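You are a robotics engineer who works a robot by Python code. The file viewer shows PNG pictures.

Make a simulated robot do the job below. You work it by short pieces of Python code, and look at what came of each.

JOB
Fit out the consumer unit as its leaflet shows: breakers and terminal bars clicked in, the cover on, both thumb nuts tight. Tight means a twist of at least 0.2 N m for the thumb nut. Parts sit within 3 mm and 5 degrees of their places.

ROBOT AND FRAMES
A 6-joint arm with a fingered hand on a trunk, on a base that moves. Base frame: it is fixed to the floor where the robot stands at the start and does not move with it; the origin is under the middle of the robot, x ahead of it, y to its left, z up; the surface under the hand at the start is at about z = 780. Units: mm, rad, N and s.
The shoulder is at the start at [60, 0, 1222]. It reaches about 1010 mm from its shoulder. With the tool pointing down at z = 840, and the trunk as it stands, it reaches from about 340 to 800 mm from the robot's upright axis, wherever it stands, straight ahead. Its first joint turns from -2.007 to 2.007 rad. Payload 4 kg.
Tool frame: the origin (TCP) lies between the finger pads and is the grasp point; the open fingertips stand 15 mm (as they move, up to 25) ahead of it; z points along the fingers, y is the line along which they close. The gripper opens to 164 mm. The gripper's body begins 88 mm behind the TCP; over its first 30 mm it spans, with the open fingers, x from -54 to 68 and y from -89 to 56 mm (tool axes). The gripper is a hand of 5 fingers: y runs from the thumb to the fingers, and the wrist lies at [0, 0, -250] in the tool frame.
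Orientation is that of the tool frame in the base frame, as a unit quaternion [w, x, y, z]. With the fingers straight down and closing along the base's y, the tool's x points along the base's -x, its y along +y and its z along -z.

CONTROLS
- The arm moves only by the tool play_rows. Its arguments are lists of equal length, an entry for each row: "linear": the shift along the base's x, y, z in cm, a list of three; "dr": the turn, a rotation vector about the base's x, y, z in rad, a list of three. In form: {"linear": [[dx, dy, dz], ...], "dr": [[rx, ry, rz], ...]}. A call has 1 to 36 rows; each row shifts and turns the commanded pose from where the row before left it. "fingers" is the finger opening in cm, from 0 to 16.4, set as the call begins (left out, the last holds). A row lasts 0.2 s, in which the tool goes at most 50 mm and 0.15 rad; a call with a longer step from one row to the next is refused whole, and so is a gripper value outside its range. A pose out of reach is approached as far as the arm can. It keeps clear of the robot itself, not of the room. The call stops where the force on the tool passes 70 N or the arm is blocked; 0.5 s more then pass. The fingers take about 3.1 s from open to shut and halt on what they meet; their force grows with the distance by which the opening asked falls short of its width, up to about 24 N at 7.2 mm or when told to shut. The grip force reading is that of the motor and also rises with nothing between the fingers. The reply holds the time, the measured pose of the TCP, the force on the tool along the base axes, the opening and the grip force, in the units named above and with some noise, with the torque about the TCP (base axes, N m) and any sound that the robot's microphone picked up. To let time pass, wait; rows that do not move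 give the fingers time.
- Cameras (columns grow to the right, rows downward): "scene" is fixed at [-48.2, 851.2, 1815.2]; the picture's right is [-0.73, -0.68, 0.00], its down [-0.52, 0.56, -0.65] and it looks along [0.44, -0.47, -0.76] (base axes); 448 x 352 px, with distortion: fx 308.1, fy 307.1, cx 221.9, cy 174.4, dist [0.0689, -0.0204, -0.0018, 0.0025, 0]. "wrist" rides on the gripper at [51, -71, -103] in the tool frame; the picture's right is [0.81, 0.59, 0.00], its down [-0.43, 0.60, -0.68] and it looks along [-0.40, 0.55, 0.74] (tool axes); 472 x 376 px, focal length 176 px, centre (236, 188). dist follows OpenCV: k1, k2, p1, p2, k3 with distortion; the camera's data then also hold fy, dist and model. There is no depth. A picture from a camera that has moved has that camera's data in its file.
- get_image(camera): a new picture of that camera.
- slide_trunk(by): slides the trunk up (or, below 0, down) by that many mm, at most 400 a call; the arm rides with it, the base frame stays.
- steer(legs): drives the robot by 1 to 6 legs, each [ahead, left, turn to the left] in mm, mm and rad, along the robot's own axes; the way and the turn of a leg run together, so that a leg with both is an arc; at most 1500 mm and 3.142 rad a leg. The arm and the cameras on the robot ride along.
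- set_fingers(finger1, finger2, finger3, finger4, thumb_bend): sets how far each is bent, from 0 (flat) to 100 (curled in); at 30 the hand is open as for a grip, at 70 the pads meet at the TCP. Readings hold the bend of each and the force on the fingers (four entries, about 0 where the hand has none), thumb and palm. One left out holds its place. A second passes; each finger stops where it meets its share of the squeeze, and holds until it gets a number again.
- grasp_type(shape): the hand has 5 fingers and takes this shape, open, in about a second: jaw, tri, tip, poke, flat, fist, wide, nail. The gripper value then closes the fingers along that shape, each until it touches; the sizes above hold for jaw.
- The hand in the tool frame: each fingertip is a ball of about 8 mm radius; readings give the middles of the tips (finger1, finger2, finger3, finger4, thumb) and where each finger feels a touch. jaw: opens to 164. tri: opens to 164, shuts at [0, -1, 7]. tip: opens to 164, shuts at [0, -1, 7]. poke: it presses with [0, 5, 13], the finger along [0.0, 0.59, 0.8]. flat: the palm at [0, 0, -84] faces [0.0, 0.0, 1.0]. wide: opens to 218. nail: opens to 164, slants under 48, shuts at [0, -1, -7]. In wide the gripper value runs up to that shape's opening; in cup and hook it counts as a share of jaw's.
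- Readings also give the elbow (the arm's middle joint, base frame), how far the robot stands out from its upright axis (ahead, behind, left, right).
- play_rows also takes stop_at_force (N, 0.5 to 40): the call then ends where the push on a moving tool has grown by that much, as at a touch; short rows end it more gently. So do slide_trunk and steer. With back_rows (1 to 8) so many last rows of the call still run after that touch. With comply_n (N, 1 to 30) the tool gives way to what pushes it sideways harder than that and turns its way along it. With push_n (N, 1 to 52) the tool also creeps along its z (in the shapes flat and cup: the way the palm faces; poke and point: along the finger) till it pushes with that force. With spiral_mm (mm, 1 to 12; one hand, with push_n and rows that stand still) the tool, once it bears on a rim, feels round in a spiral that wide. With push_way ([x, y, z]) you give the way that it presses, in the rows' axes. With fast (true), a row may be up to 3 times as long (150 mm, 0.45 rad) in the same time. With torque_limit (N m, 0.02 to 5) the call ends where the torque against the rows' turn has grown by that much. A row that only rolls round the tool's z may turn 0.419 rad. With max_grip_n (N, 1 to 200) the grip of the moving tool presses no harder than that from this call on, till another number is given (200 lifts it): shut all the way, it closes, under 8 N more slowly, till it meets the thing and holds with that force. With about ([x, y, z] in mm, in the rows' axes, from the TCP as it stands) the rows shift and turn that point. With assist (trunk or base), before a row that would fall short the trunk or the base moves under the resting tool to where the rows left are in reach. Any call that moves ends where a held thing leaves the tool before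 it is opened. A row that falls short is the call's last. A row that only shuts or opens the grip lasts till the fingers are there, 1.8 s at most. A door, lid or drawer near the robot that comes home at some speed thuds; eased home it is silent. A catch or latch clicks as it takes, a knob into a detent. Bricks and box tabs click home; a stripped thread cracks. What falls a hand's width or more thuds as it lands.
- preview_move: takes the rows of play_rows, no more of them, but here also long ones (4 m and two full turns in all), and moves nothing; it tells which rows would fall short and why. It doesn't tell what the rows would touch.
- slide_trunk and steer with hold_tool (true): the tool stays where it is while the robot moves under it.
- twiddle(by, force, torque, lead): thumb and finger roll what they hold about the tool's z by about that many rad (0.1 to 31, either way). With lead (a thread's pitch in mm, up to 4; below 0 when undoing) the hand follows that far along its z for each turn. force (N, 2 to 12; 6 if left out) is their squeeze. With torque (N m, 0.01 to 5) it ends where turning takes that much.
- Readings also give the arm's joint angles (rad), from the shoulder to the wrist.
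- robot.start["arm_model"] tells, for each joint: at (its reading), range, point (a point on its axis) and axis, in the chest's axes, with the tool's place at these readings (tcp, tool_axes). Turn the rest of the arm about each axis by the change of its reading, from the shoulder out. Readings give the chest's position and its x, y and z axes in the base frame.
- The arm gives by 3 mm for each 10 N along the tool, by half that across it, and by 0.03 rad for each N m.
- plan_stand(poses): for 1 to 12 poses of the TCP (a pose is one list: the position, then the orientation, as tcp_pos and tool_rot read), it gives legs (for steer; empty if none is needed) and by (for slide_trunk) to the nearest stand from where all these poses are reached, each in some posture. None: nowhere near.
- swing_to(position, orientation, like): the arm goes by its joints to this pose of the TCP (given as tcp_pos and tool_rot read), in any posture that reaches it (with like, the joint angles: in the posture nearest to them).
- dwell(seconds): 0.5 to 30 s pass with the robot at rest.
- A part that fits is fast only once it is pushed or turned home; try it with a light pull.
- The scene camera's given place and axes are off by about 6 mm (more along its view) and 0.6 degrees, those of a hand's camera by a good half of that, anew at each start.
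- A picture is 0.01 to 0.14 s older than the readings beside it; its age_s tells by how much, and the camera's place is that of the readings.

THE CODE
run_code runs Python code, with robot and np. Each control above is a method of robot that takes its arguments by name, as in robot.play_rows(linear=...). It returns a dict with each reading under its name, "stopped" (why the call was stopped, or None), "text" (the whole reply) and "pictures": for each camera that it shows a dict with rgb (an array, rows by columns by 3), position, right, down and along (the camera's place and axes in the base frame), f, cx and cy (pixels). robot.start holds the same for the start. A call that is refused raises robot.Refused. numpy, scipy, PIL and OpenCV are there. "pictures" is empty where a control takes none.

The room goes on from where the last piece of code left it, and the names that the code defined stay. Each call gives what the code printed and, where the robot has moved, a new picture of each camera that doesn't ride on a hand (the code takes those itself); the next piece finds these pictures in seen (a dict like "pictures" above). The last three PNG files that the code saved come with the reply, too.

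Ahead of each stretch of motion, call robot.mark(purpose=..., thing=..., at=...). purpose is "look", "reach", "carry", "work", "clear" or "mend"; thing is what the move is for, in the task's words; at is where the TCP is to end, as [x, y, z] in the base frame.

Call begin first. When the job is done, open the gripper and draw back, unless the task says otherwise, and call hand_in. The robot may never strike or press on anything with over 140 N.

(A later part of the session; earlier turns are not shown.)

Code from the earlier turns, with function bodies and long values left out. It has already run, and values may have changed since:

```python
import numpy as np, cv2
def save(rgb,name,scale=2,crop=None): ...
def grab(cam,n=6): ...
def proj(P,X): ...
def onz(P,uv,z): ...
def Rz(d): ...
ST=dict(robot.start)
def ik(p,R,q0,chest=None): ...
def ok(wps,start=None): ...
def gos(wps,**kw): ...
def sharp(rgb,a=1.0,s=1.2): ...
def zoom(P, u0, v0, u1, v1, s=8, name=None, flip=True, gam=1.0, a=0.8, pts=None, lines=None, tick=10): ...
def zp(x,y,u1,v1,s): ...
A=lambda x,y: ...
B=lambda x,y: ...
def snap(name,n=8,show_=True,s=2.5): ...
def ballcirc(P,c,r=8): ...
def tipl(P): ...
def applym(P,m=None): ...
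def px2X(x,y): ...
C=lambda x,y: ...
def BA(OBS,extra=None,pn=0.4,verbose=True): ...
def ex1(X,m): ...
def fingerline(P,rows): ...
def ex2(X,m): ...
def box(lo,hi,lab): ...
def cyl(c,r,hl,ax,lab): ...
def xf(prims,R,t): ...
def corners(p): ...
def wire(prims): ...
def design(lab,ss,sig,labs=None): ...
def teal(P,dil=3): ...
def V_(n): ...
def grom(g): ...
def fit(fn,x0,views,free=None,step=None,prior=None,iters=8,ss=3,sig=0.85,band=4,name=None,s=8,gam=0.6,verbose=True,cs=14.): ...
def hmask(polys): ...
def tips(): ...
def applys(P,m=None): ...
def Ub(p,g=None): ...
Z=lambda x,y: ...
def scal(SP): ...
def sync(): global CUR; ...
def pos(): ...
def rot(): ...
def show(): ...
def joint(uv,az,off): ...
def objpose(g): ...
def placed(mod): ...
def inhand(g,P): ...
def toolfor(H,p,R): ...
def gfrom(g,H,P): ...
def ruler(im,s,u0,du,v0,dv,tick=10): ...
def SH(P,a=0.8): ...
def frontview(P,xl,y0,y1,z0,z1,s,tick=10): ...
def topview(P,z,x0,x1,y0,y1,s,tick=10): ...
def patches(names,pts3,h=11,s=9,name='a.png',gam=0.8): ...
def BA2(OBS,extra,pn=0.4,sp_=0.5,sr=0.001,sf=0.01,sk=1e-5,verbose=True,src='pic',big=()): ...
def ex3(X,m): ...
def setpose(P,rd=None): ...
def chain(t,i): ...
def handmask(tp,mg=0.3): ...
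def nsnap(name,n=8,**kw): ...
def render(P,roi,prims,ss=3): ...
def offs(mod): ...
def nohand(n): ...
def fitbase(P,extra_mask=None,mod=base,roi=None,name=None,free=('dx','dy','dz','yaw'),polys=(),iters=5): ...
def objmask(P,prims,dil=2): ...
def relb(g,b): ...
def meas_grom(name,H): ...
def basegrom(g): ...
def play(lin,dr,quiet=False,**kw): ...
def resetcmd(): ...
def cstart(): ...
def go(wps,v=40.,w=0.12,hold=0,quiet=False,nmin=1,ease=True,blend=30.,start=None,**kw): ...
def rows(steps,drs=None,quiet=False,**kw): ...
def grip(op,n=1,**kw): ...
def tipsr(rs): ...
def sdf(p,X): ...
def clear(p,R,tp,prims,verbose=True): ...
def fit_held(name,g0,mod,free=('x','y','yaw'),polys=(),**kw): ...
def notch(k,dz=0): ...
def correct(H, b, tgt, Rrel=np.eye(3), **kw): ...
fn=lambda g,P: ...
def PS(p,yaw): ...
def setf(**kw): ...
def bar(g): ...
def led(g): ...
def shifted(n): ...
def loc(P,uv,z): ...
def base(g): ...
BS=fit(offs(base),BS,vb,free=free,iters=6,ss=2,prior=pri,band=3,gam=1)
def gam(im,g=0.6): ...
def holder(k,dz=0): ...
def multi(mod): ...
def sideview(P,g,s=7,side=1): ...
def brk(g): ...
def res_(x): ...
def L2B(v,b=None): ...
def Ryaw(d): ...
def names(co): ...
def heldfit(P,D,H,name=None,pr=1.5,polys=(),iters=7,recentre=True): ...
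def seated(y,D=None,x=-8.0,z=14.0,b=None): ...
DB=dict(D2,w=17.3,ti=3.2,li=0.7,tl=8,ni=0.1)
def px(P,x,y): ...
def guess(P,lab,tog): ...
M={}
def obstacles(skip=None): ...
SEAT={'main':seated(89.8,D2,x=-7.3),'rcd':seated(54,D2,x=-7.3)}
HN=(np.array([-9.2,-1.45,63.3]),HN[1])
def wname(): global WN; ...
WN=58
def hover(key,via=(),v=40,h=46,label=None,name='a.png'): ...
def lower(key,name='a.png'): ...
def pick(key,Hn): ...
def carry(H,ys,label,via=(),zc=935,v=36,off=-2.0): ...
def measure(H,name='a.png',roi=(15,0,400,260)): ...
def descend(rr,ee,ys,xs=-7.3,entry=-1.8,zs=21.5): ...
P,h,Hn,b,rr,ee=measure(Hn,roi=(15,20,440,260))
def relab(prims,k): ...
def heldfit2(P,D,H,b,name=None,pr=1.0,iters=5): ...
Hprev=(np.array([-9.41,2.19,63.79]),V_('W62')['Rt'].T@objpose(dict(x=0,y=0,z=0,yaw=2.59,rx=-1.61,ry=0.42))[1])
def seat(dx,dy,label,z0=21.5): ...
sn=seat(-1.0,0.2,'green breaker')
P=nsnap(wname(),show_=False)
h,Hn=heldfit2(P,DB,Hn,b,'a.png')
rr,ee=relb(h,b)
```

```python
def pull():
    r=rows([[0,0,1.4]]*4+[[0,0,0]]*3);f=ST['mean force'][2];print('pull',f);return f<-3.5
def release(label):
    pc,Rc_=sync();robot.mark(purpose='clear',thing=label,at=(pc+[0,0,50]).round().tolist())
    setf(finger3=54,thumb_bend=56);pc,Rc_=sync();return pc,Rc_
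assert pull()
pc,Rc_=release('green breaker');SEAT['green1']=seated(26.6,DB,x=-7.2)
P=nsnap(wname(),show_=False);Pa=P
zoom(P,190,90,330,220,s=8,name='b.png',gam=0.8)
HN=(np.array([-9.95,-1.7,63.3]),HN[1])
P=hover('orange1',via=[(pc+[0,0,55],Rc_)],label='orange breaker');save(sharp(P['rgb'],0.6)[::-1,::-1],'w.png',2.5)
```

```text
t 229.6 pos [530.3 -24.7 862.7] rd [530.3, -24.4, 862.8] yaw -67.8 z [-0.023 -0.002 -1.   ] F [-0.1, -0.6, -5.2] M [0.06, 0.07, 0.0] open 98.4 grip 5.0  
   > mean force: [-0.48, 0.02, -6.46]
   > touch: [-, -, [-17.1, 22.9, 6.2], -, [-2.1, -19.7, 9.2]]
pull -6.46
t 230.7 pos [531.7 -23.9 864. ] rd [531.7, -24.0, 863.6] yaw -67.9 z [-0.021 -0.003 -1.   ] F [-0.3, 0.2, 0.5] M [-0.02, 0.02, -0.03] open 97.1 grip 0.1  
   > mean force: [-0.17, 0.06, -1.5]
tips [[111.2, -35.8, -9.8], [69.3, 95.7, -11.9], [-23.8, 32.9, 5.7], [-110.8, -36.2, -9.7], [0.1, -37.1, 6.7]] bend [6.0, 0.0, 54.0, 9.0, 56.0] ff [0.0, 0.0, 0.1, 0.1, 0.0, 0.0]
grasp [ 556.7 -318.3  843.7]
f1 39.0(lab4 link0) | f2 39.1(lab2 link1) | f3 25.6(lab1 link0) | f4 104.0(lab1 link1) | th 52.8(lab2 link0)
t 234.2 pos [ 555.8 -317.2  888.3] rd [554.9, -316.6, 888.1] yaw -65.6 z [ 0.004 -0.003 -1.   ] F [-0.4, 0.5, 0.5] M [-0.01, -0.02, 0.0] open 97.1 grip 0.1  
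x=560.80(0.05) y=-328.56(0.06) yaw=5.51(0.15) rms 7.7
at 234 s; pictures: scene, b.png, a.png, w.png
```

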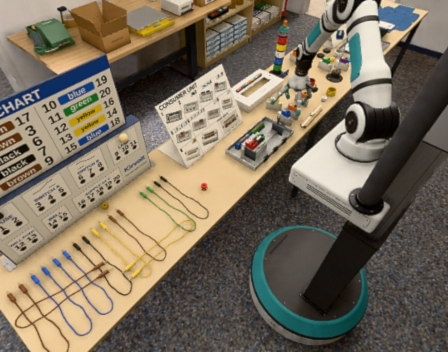

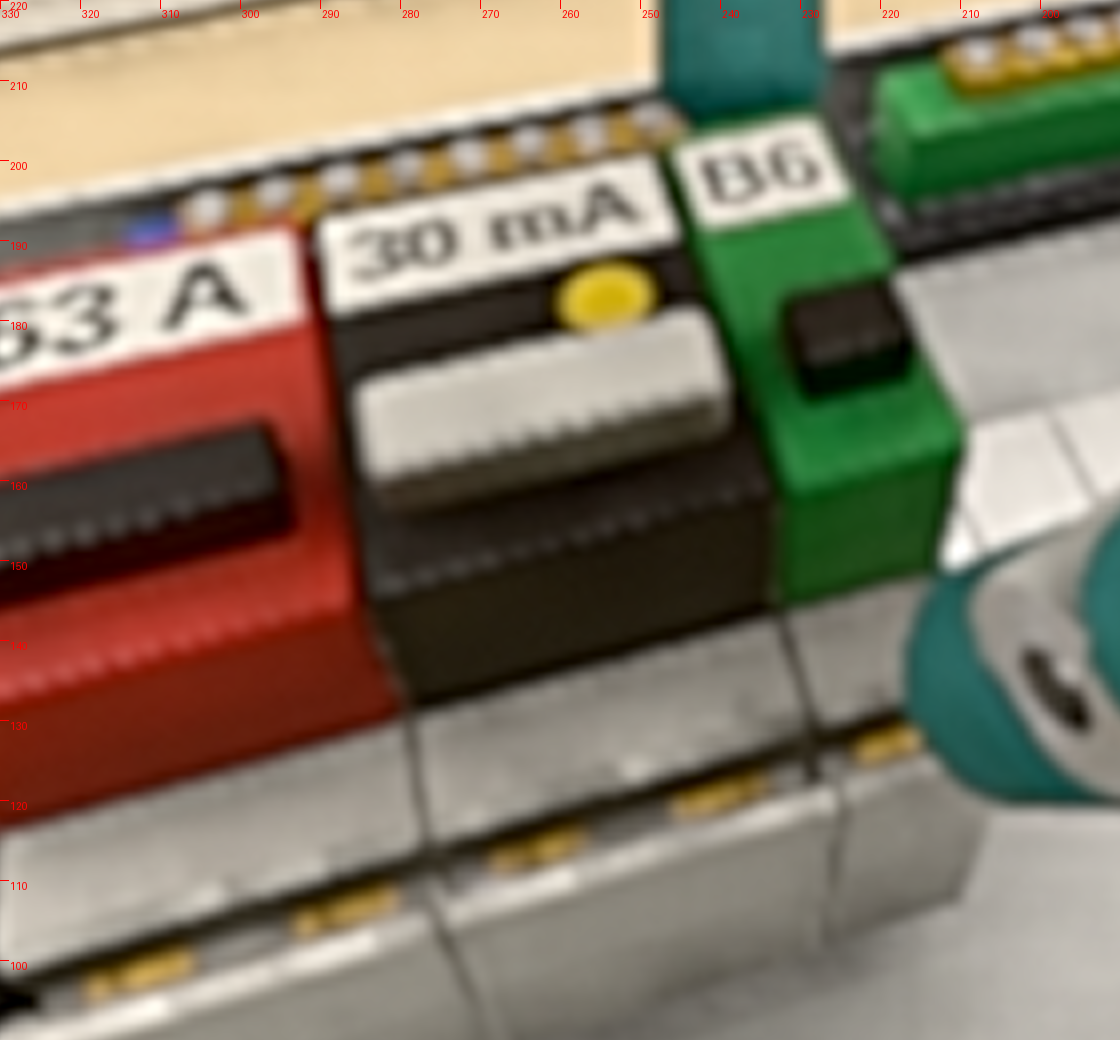

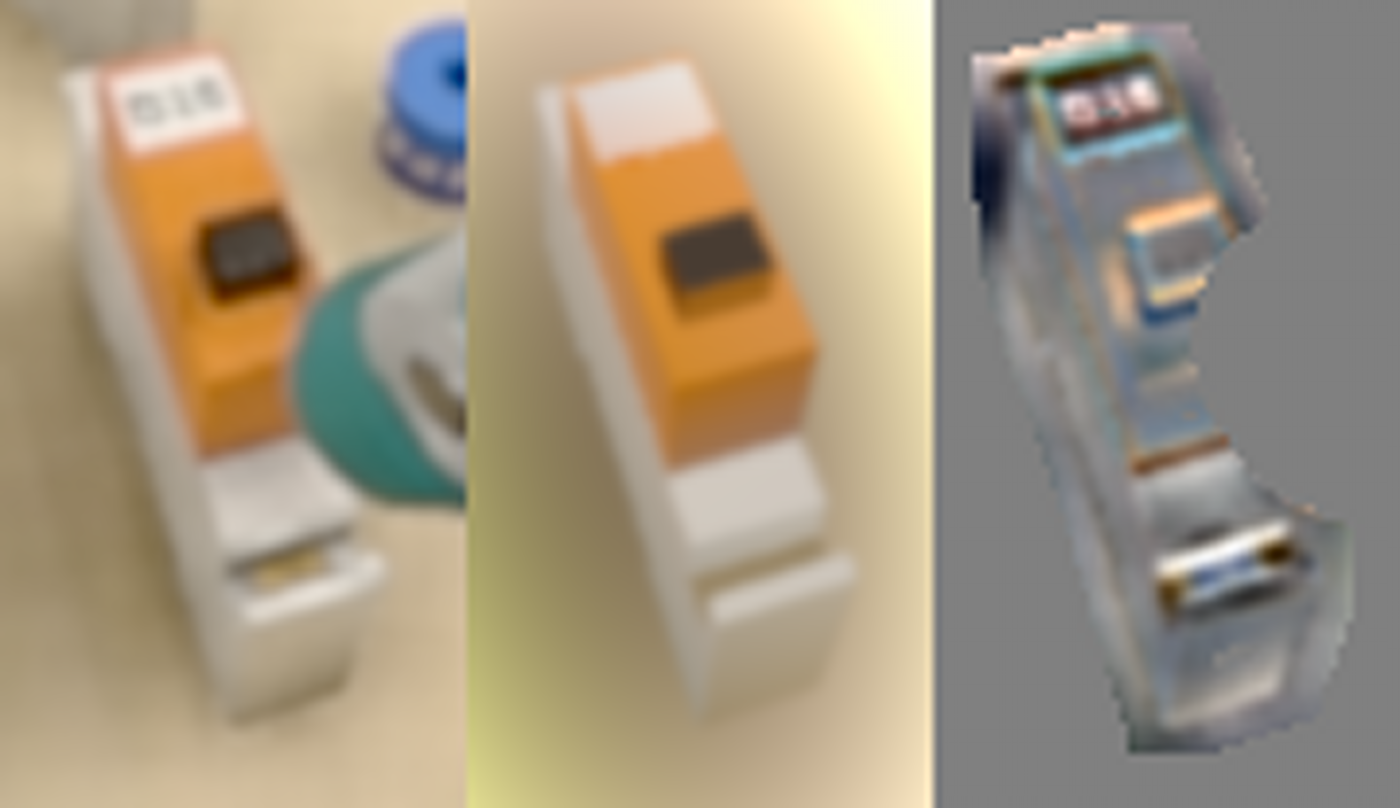

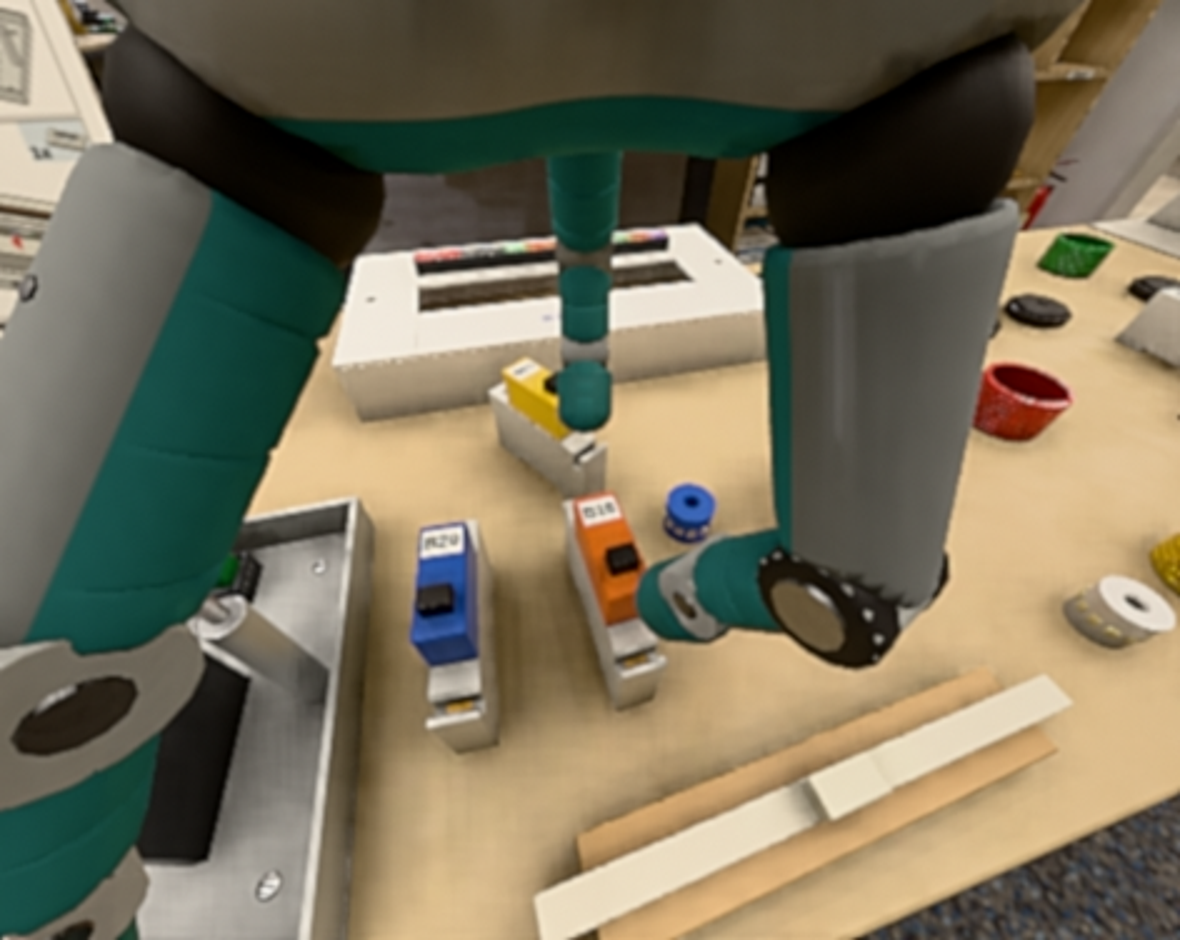

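```python
P2=V_('W62');o2=guess(P2,(1147,365),(1185,383));print(o2['x'],o2['y'],o2['yaw'])
views=[]
for n in ['W62','W57','W54','W59','W46']:
    Pn=V_(n);print(n,proj(Pn,np.array([570,-450,830.])).round(0))
zoom(V_('W62'),0,160,80,260,s=10,name='a.png',gam=0.9)
zoom(V_('W59'),0,30,80,160,s=8,name='b.png',gam=0.9)
S2=applys(grab('scene',8));q=proj(S2,np.array([600,-450,800.]));print(q)
zoom(S2,q[0]-50,q[1]-50,q[0]+70,q[1]+40,s=10,name='c.png',flip=False)
```

```text
591.1754934322674 -451.08449806143506 -27.32642204635905
W62 [  4. 209.]
W57 [-16. 195.]
W54 [-10. 210.]
W59 [-77.  53.]
W46 [-34. 226.]
[297.91119007  99.15124042]
at 234 s; pictures: a.png, b.png, c.png
```

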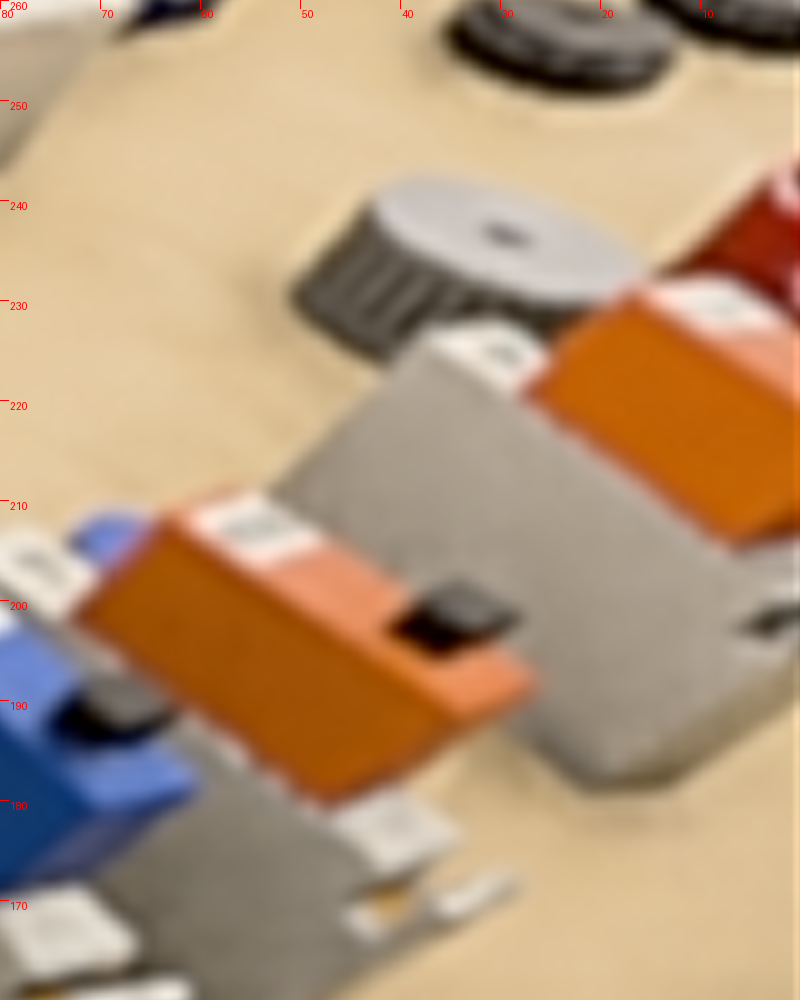

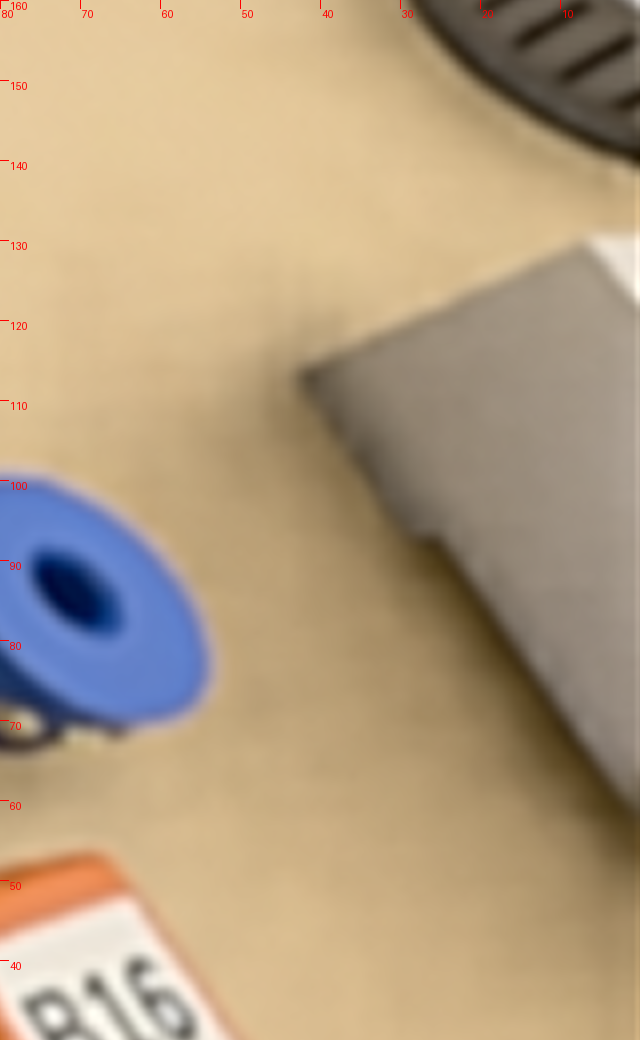

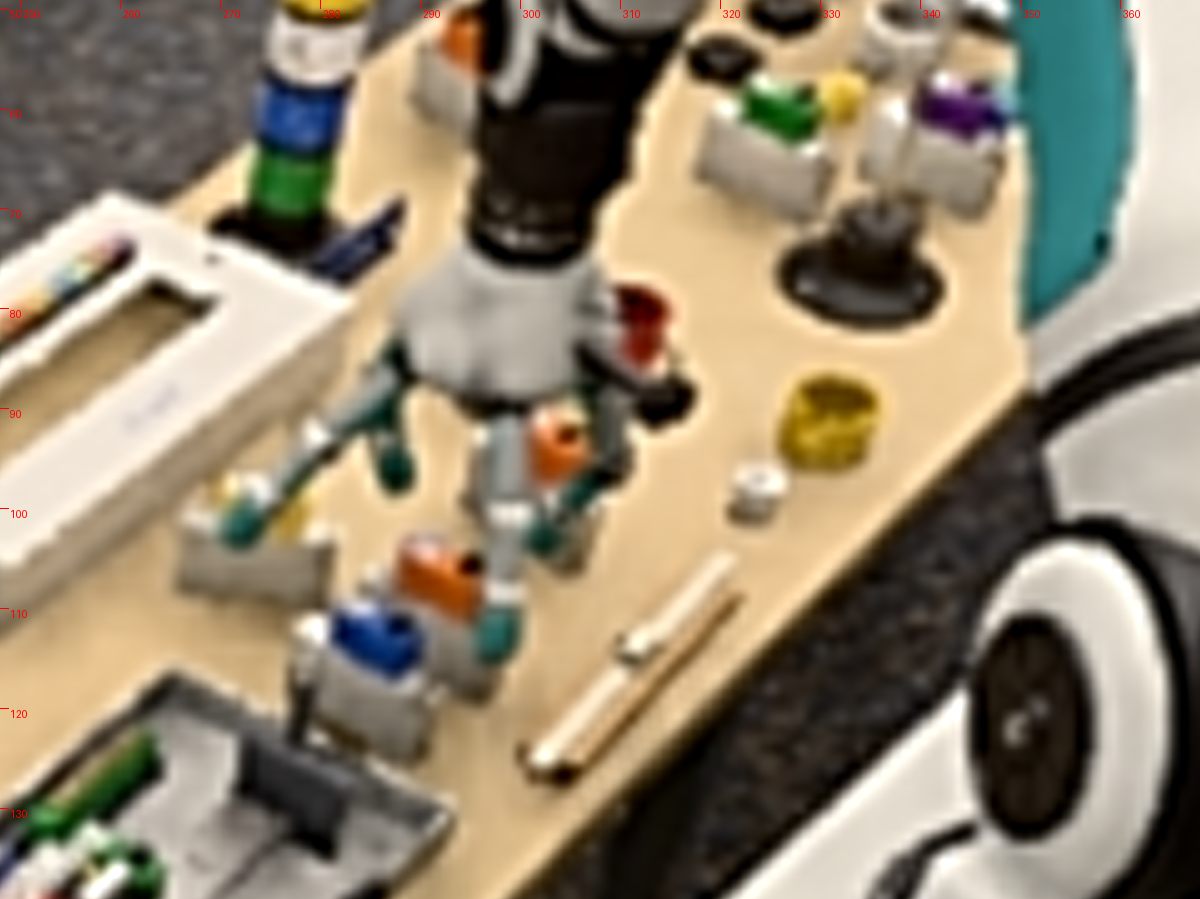

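```python
a_=onz(V_('W59'),(42.8,113.5),780.4);c_=onz(V_('W62'),(20.5,181),780.4);print(a_,c_,np.linalg.norm(a_-c_))
d_=a_-c_;yw=np.degrees(np.arctan2(d_[1],d_[0]));mid=(a_+c_)/2+Rz(yw)@np.array([0,-8.65,0]);o2=dict(DB,x=mid[0],y=mid[1],z=780.4,yaw=yw,rx=0,ry=0);print(mid,yw)
P2=dict(V_('W62'));P2['hand']=P2['hand']|objmask(P2,placed(brk)(M['orange1'],P2),1)
o2=fit(placed(brk),o2,[(P2,None),(V_('W59'),(0,50,50,140))],free=['x','y','yaw'],iters=7,name='a.png')
M['orange2']=o2
for key in('orange1','orange2'):
    pt,Rt=toolfor(HN,*objpose(M[key]));clear(pt,Rt,np.array(ST['fingertips']),obstacles(key))
    print(pt+Rt@np.array(ST['fingertips'][3]))
```

```text
[ 629.02634621 -456.47906325  780.4       ] [ 549.87689625 -445.11914196  780.4       ] 79.96051050689645
[ 588.22272313 -459.36136337  780.4       ] -8.167596437420665
x=588.15(0.08) y=-459.02(0.12) yaw=-7.66(0.26) rms 7.1
f1 38.9(lab4 link0) | f2 40.1(lab2 link1) | f3 24.1(lab1 link0) | f4 6.7(lab2 link0) | th 52.5(lab2 link0)
[ 569.39246275 -434.79371295  853.4       ]
f1 4.0(lab2 link0) | f2 27.7(lab2 link0) | f3 91.7(lab60 link0) | f4 156.6(lab60 link1) | th 108.6(lab2 link0)
[ 572.32530947 -564.4197459   853.4       ]
at 234 s; pictures: a.png
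```

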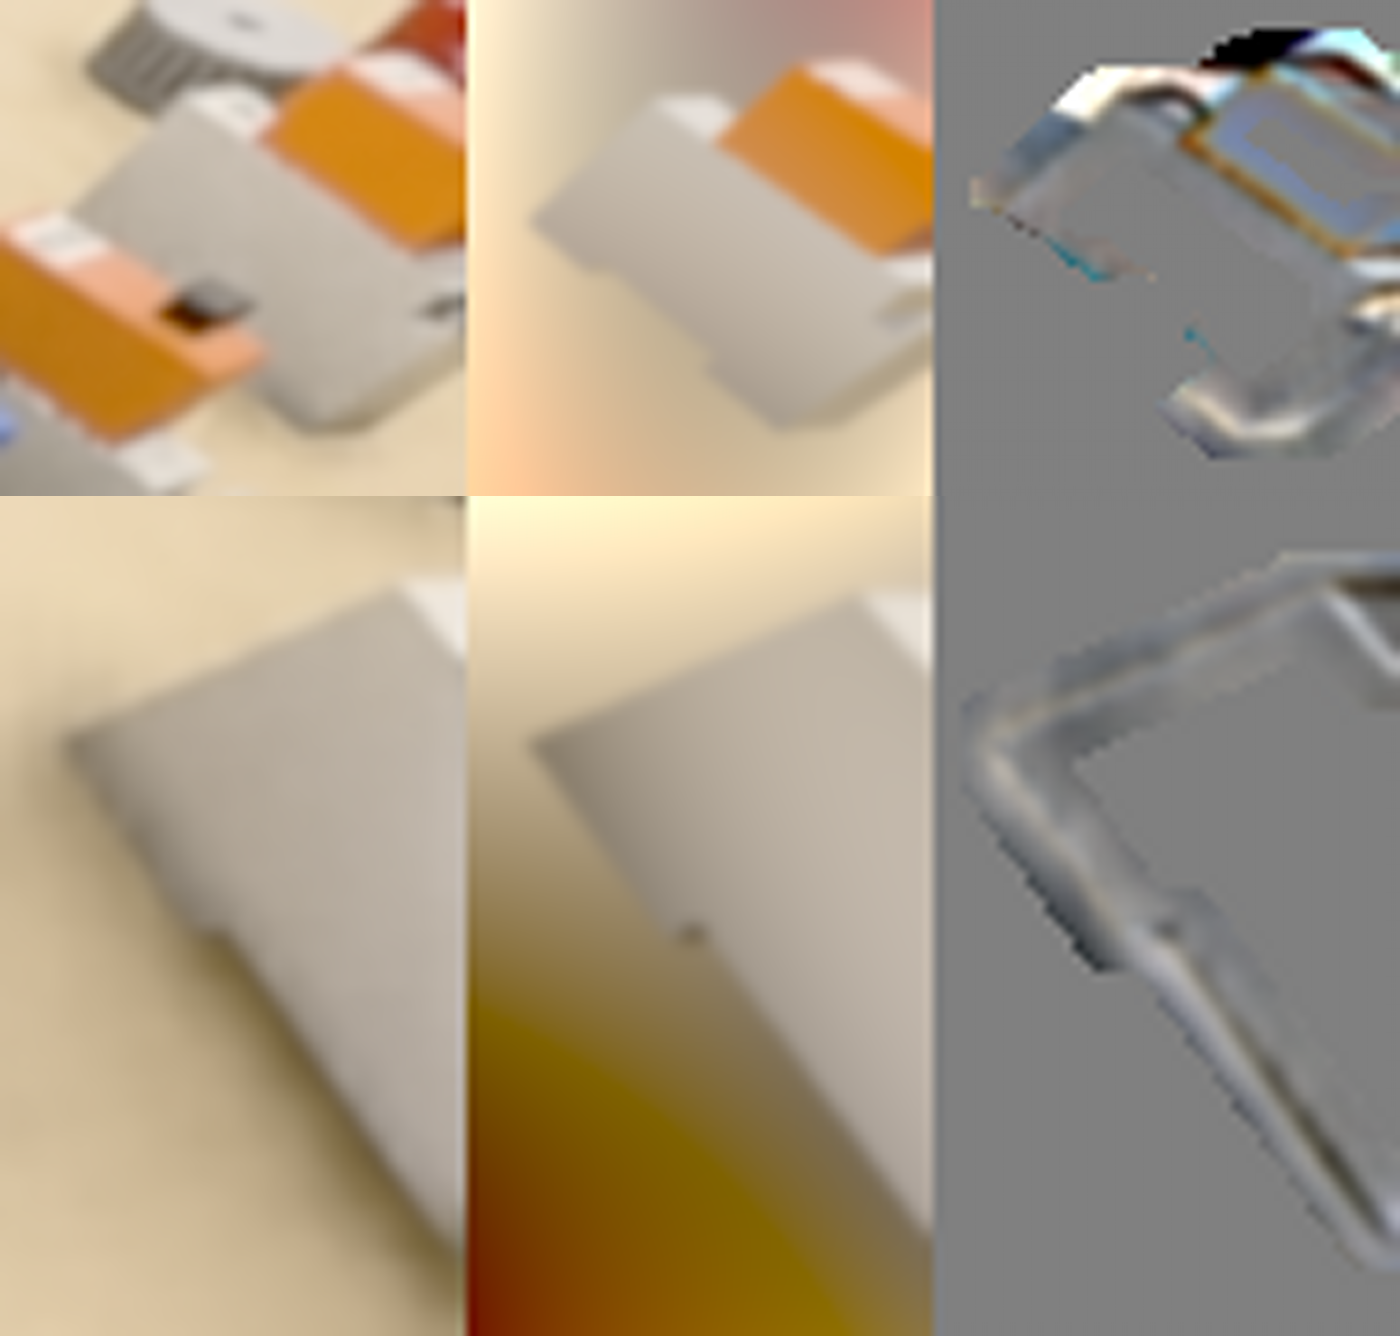

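```python
def level(H):
    x=H[1][:,0].copy();x[2]=0;x/=np.linalg.norm(x);z=np.array([0,0,-1.]);R=np.c_[x,np.cross(z,x),z]
    piv=H[0]+H[1]@np.array([0,0,45.]);return (piv-R@np.array([0,0,45.]),R)
def measure(H,name='a.png',roi=(15,0,440,260),low=False,show_=True):
    P=nsnap(wname(),show_=show_)
    if low: h=gfrom(DB,H,P)
    else: h,Hn=heldfit(P,DB,H,name,pr=1.5)
    mk=objmask(P,placed(brk)(h,P),3);mk2=mk.copy()
    for k in SEAT: mk2|=objmask(P,placed(brk)(SEAT[k],P),2)
    b=fitbase(P,mk2,roi=roi,polys=[[(0,140),(115,140),(115,260),(0,260)]])
    if low: print('as before:',end=' ');relb(h,b);h,Hn=heldfit2(P,DB,H,b,name)
    r,e=relb(h,b)
    return P,h,Hn,b,r,e
Hn,e=lower('orange1')
```

```text
t 235.8 pos [ 558.9 -318.9  844.8] rd [559.2, -318.5, 844.5] yaw -66.1 z [ 0.    -0.002 -1.   ] F [0.3, 0.3, 0.7] M [-0.02, -0.02, 0.03] open 97.1 grip 0.1  
x=562.18(0.04) y=-328.85(0.04) yaw=5.93(0.13) rms 6.8
tool error in breaker frame [-0.79  0.28  1.13] yaw err [ 0.1 -0.   0. ]
at 236 s; pictures: scene, a.png
```

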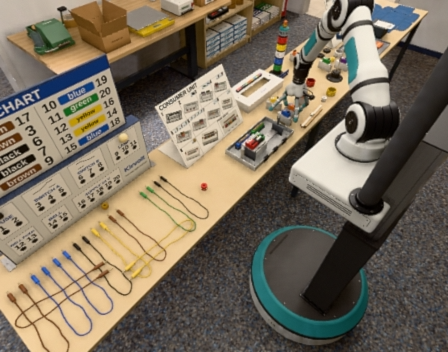

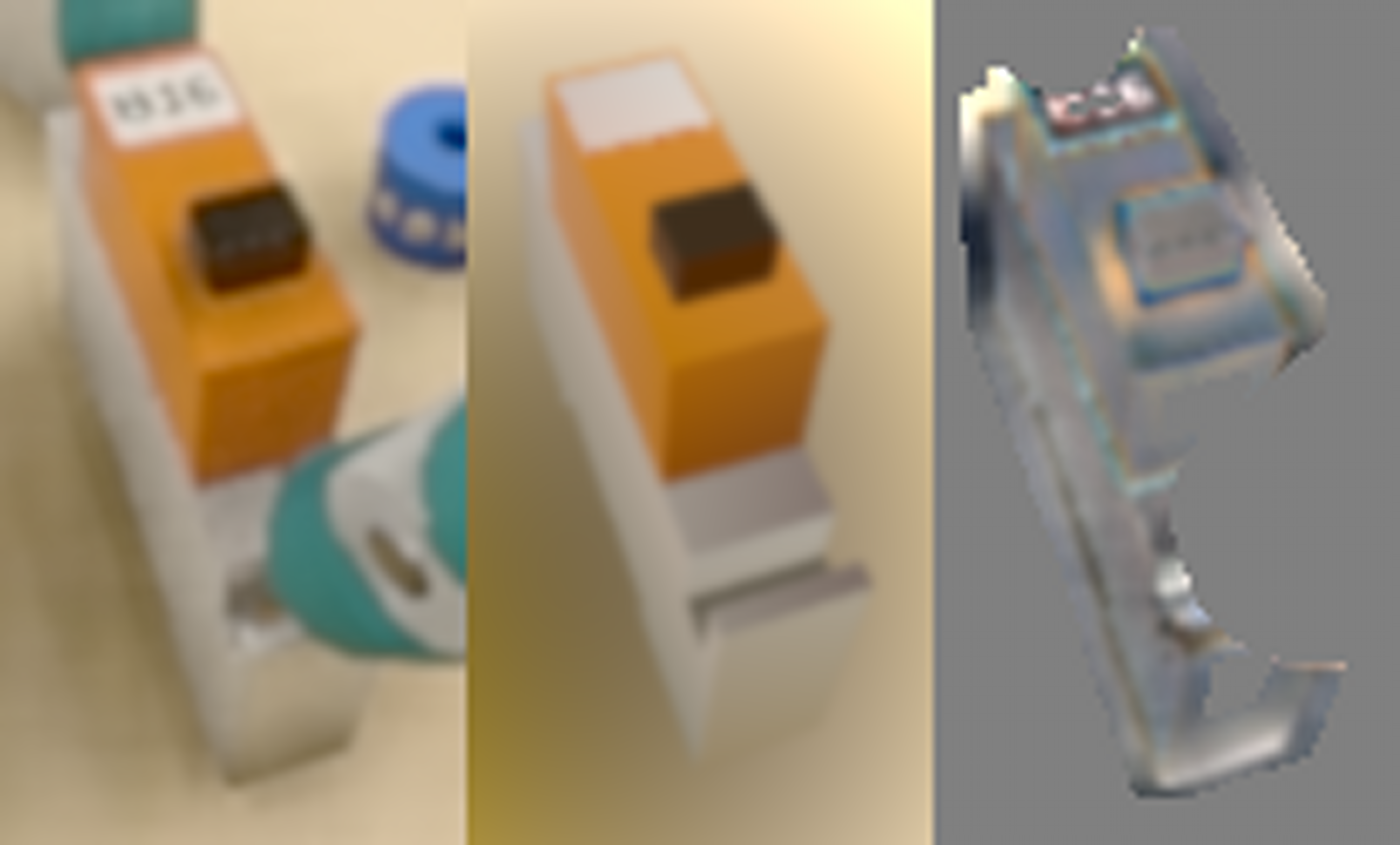

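```python
H=pick('orange1',Hn)
P,h,Hn,b,rr,ee=carry(level(H),8.8,'orange breaker',zc=948)
```

```text
t 237.1 pos [ 559.2 -319.6  846.5] rd [558.7, -320.2, 846.8] yaw -66.2 z [-0.004 -0.004 -1.   ] F [-1.3, -0.4, 3.1] M [-0.06, 0.11, -0.02] open 98.3 grip 7.1  
   > mean force: [-0.29, 0.08, 0.82]
   > touch: [-, -, [-15.9, 24.3, 6.3], -, [-1.4, -18.9, 10.7]]
tips [[111.2, -35.8, -9.8], [69.3, 95.7, -11.9], [-18.8, 28.3, 6.1], [-110.8, -36.2, -9.7], [-0.5, -23.9, 10.4]] bend [6.0, 0.0, 57.0, 9.0, 66.0] ff [0.0, 0.0, 6.7, 0.0, 7.7, 0.0]
x=567.82(0.14) y=-327.34(0.09) z=781.75(0.11) yaw=5.82(0.16) rx=-0.59(0.09) ry=-1.51(0.13) rms 6.7
inhand [-10.5    5.1   64.72] tips in brk [array([26.4, -1.1, 57.8]), array([-29. ,   0.2,  55.2])]
place [529.9 -43.5 859. ]
f1 39.8(lab1 link0) | f2 32.9(lab2 link0) | f3 4.9(lab2 link0) | f4 26.8(lab12 link0) | th 5.3(lab2 link0)
t 240.9 pos [531.1 -43.6 929.6] rd [531.1, -43.5, 929.2] yaw -68.4 z [-0.001 -0.001 -1.   ] F [-0.6, -0.1, -1.5] M [0.0, 0.02, 0.02] open 98.3 grip 6.8  
   > touch: [-, -, [-16.6, 24.5, 6.0], -, [-1.8, -18.0, 9.5]]
tips [[111.2, -35.8, -9.8], [69.3, 95.7, -11.9], [-18.8, 28.3, 6.1], [-110.8, -36.2, -9.7], [-0.5, -23.9, 10.4]] bend [6.0, 0.0, 57.0, 9.0, 65.0] ff [0.0, 0.0, 6.7, 0.1, 6.9, 0.0]
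x=536.72(0.13) y=-50.53(0.11) z=864.88(0.11) yaw=2.65(0.14) rx=0.40(0.11) ry=0.13(0.13) rms 8.3
inhand [-8.44  2.69 64.71] tips in brk [array([27.5, -1. , 58.7]), array([-27.8,  -0.7,  54.3])]
dx=-0.03(0.02) dy=-0.08(0.02) dz=0.04(0.03) yaw=3.47(0.01) rms 9.2
in base frame [-7.68  7.51 84.62] rx ry yaw [ 0.4   0.13 -0.82]
at 241 s; pictures: scene, w.png, a.png
```

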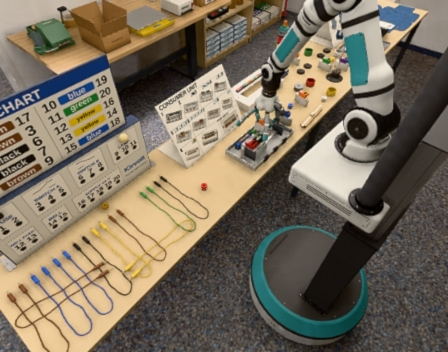

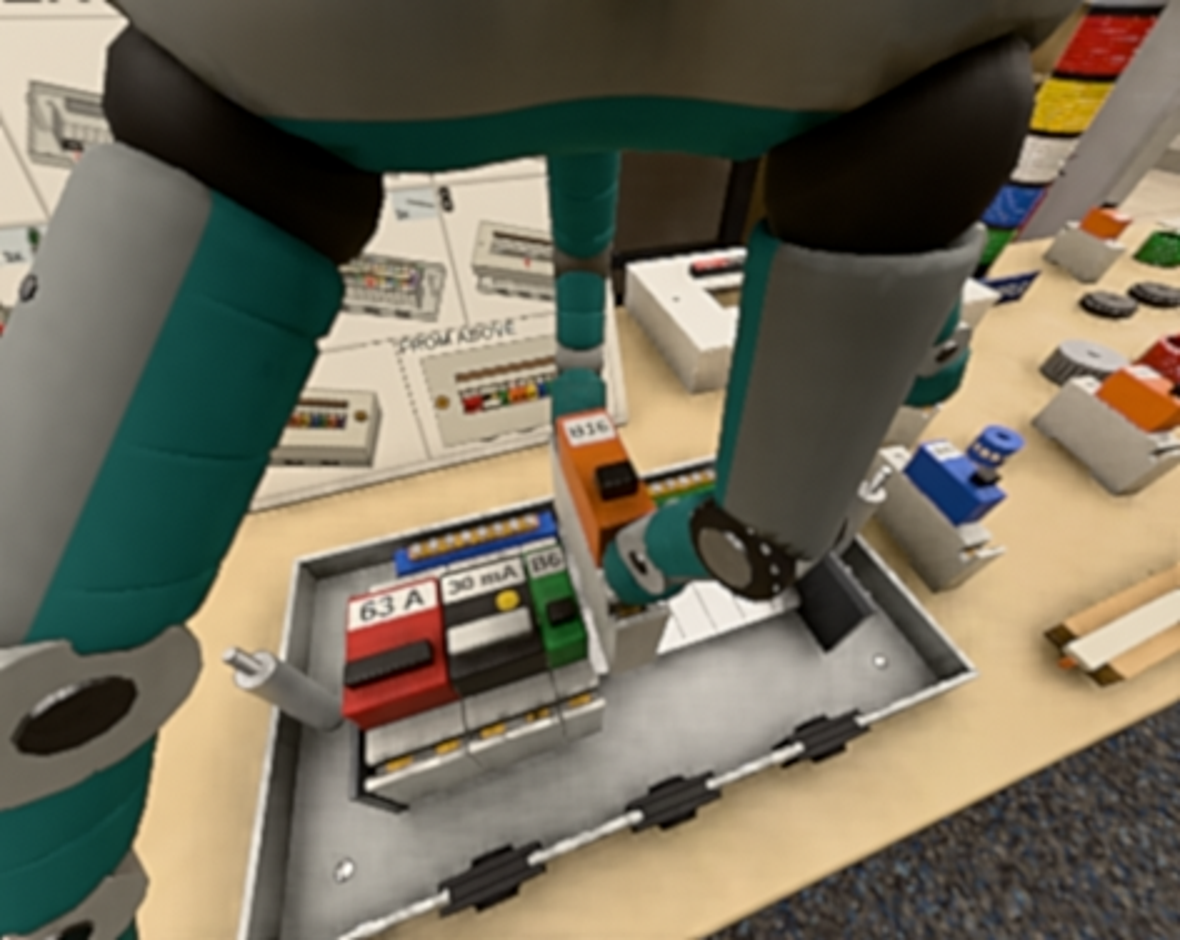

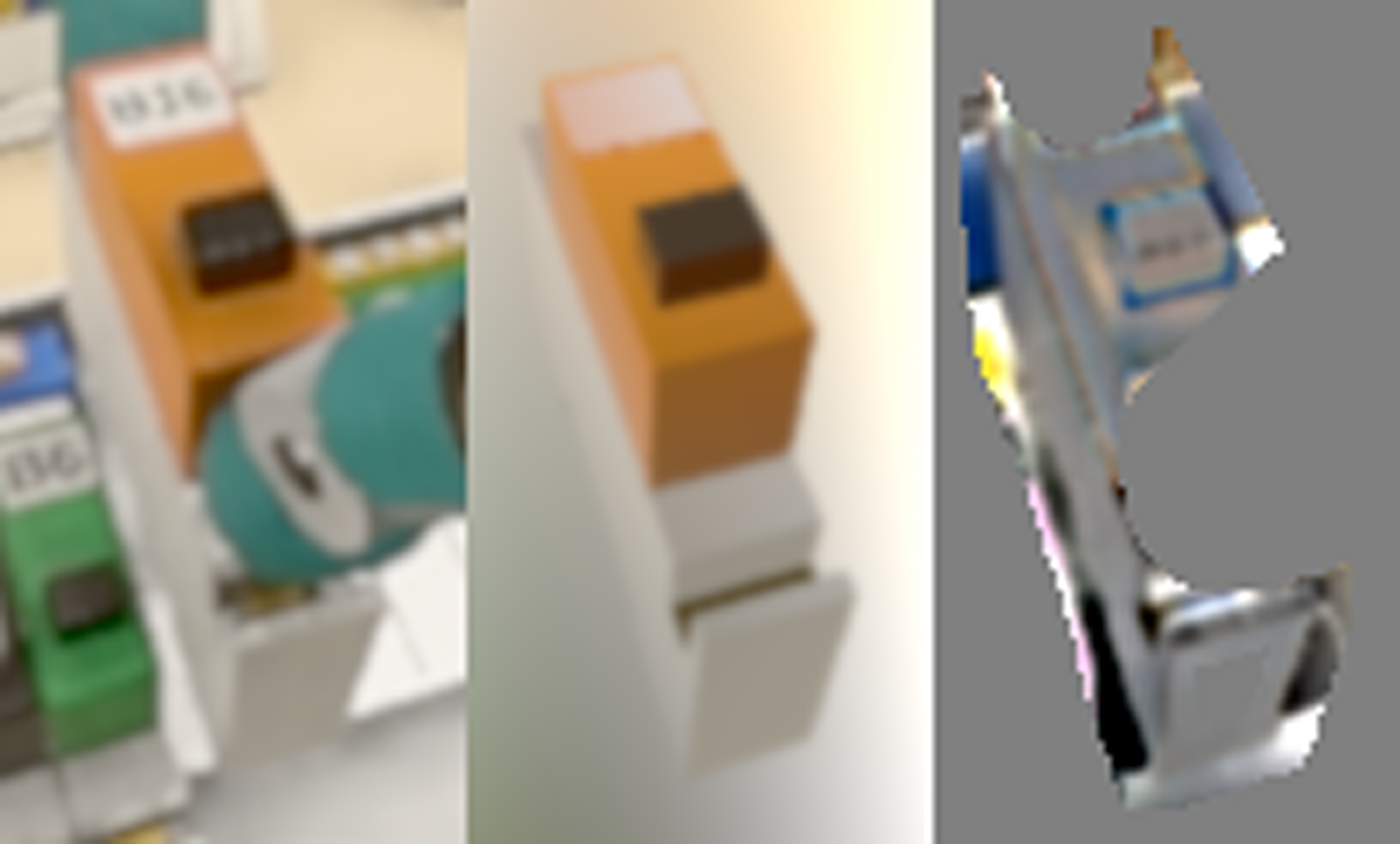

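```python
def lowseat(rr,ee,Hn,ys,label):
    r=descend(rr,ee,ys)
    if r['stopped']: print('TOUCH on the way');return None
    P,h,Hn,b,rr,ee=measure(Hn,roi=(15,20,460,260),low=True,show_=False)
    yt=ys+0.5*h['ny'];yp=rr[1]-28*np.radians(ee[0]);dx=-7.2+0.5*h['nx']-rr[0];dy=yt-yp
    print('dx,dy',round(dx,2),round(dy,2))
    if abs(dx)>2.5 or abs(dy)>2.5 or abs(ee[0])>3.5 or abs(ee[2])>3: print('OFF');return P,h,Hn,b,False
    sn=seat(dx*0.8,dy*0.7,label,rr[2]);print('snap',sn)
    return P,h,Hn,b,sn
P,h,Hn,b,sn=lowseat(rr,ee,Hn,8.7,'orange breaker')
```

```text
t 244.1 pos [532.3 -41.9 867. ] rd [532.9, -41.9, 866.5] yaw -67.8 z [-0.002  0.    -1.   ] F [-0.6, 0.4, 0.0] M [0.02, -0.02, 0.01] open 98.3 grip 6.6  
   > touch: [-, -, [-17.3, 24.8, 5.8], -, [-1.5, -18.5, 10.0]]
dx=0.13(0.02) dy=-0.02(0.04) dz=0.46(0.04) yaw=3.57(0.01) rms 8.8
as before: in base frame [-6.56  9.24 21.57] rx ry yaw [ 0.48  0.19 -0.33]
x=539.12(0.14) y=-48.44(0.11) z=802.50(0.11) yaw=3.49(0.14) rx=1.08(0.12) ry=-0.93(0.13) nx=0.01(0.04) ny=-0.12(0.05) rms 7.8
in base frame [-5.31  9.41 21.81] rx ry yaw [ 1.08 -0.93 -0.08]
dx,dy -1.89 -0.24
t 245.7 pos [529.8 -42.9 858.9] rd [529.1, -43.0, 859.1] yaw -67.9 z [-0.004  0.    -1.   ] F [0.1, 1.2, -1.3] M [0.0, 0.12, 0.0] open 98.3 grip 7.0 STOP stopped in row 5: the force on the tool changed by as much as was asked; the commanded pose now lies on the row's line, as far along as the tool got
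   > touch: [-, -, [-16.8, 24.4, 6.4], -, [-2.6, -18.0, 9.7]]
   > heard: snap
   > stopped in row 5: the force on the tool changed by as much as was asked; the commanded pose now lies on the row's line, as far along as the tool got
snap True
at 246 s; pictures: scene, a.png
```

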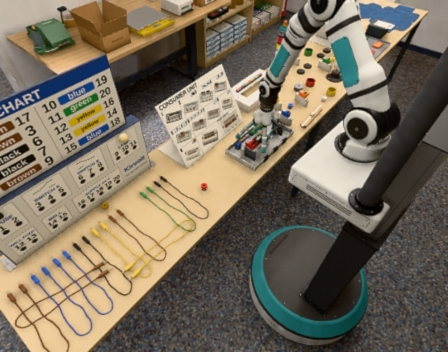

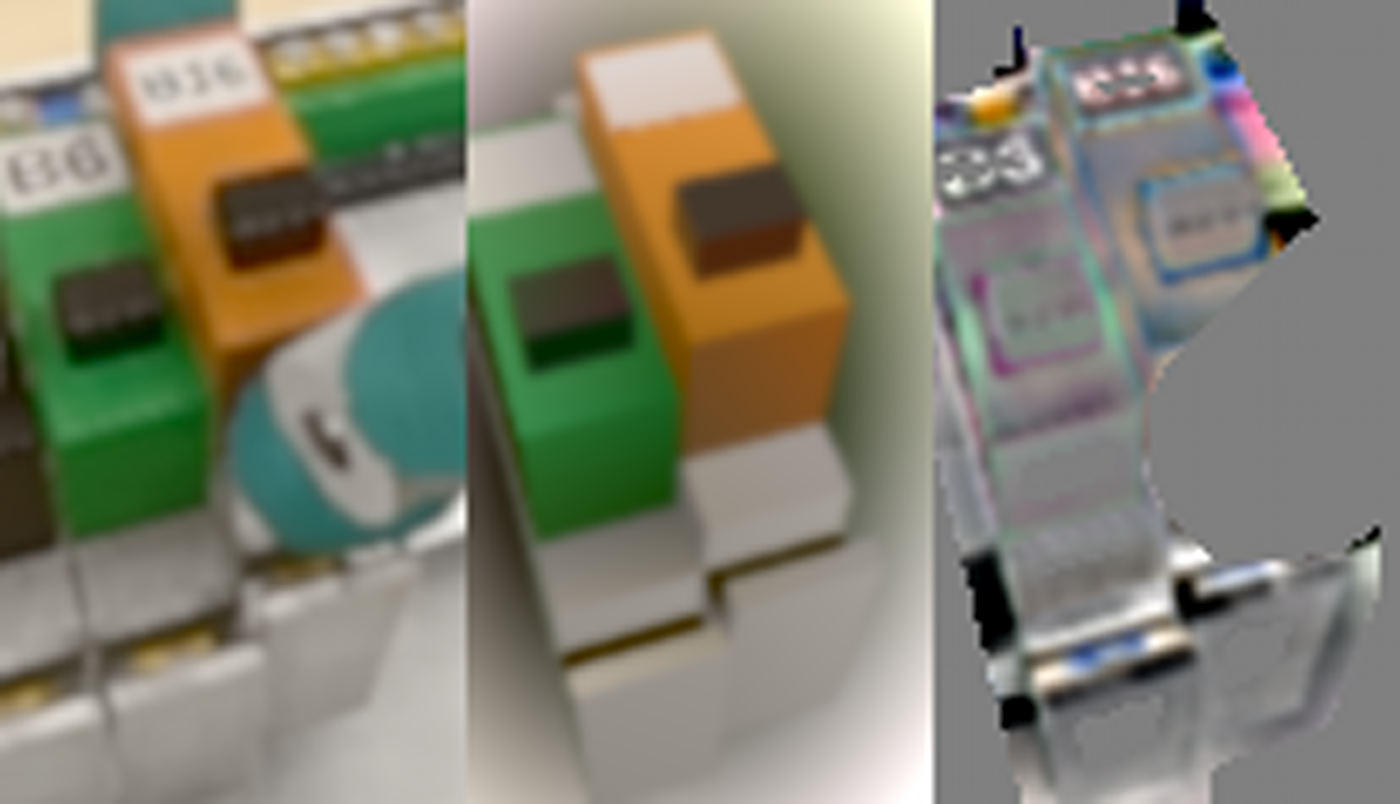

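```python
assert pull()
pc,Rc_=release('orange breaker');SEAT['orange1']=seated(8.7,DB,x=-7.2)
P=hover('orange2',via=[(pc+[0,0,55],Rc_)],label='second orange breaker',v=45);save(sharp(P['rgb'],0.6)[::-1,::-1],'w.png',2.5)
```

```text
t 247.2 pos [530.1 -42.3 863.3] rd [530.4, -42.1, 863.8] yaw -67.9 z [-0.007  0.001 -1.   ] F [0.0, 0.2, -6.8] M [0.05, 0.12, 0.02] open 98.4 grip 6.3  
   > mean force: [0.32, -0.05, -6.51]
   > touch: [-, -, [-17.5, 25.2, 6.4], -, [-2.2, -17.7, 10.9]]
pull -6.51
t 248.4 pos [530.5 -42.6 865.2] rd [531.0, -42.8, 865.2] yaw -67.8 z [-0.001  0.001 -1.   ] F [1.1, -0.1, 0.8] M [-0.01, -0.03, 0.0] open 97.1 grip 0.1  
   > mean force: [0.14, 0.15, -1.45]
tips [[111.2, -35.8, -9.8], [69.3, 95.7, -11.9], [-23.7, 32.7, 6.6], [-110.8, -36.2, -9.7], [0.3, -36.8, 6.9]] bend [6.0, 0.0, 54.0, 9.0, 56.0] ff [0.0, 0.1, 0.0, 0.0, 0.1, 0.0]
grasp [ 588.  -448.9  843.7]
f1 64.3(lab2 link0) | f2 27.7(lab2 link0) | f3 91.8(lab60 link0) | f4 156.6(lab60 link1) | th 131.5(lab1 link0)
t 252.1 pos [ 587.3 -448.7  890.6] rd [586.8, -448.6, 890.7] yaw -79.6 z [ 0.004  0.    -1.   ] F [0.6, 0.9, 0.6] M [-0.01, 0.0, -0.02] open 97.1 grip 0.0  
x=589.03(0.04) y=-457.68(0.05) yaw=-9.66(0.11) rms 6.7
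at 252 s; pictures: scene, a.png, w.png
```

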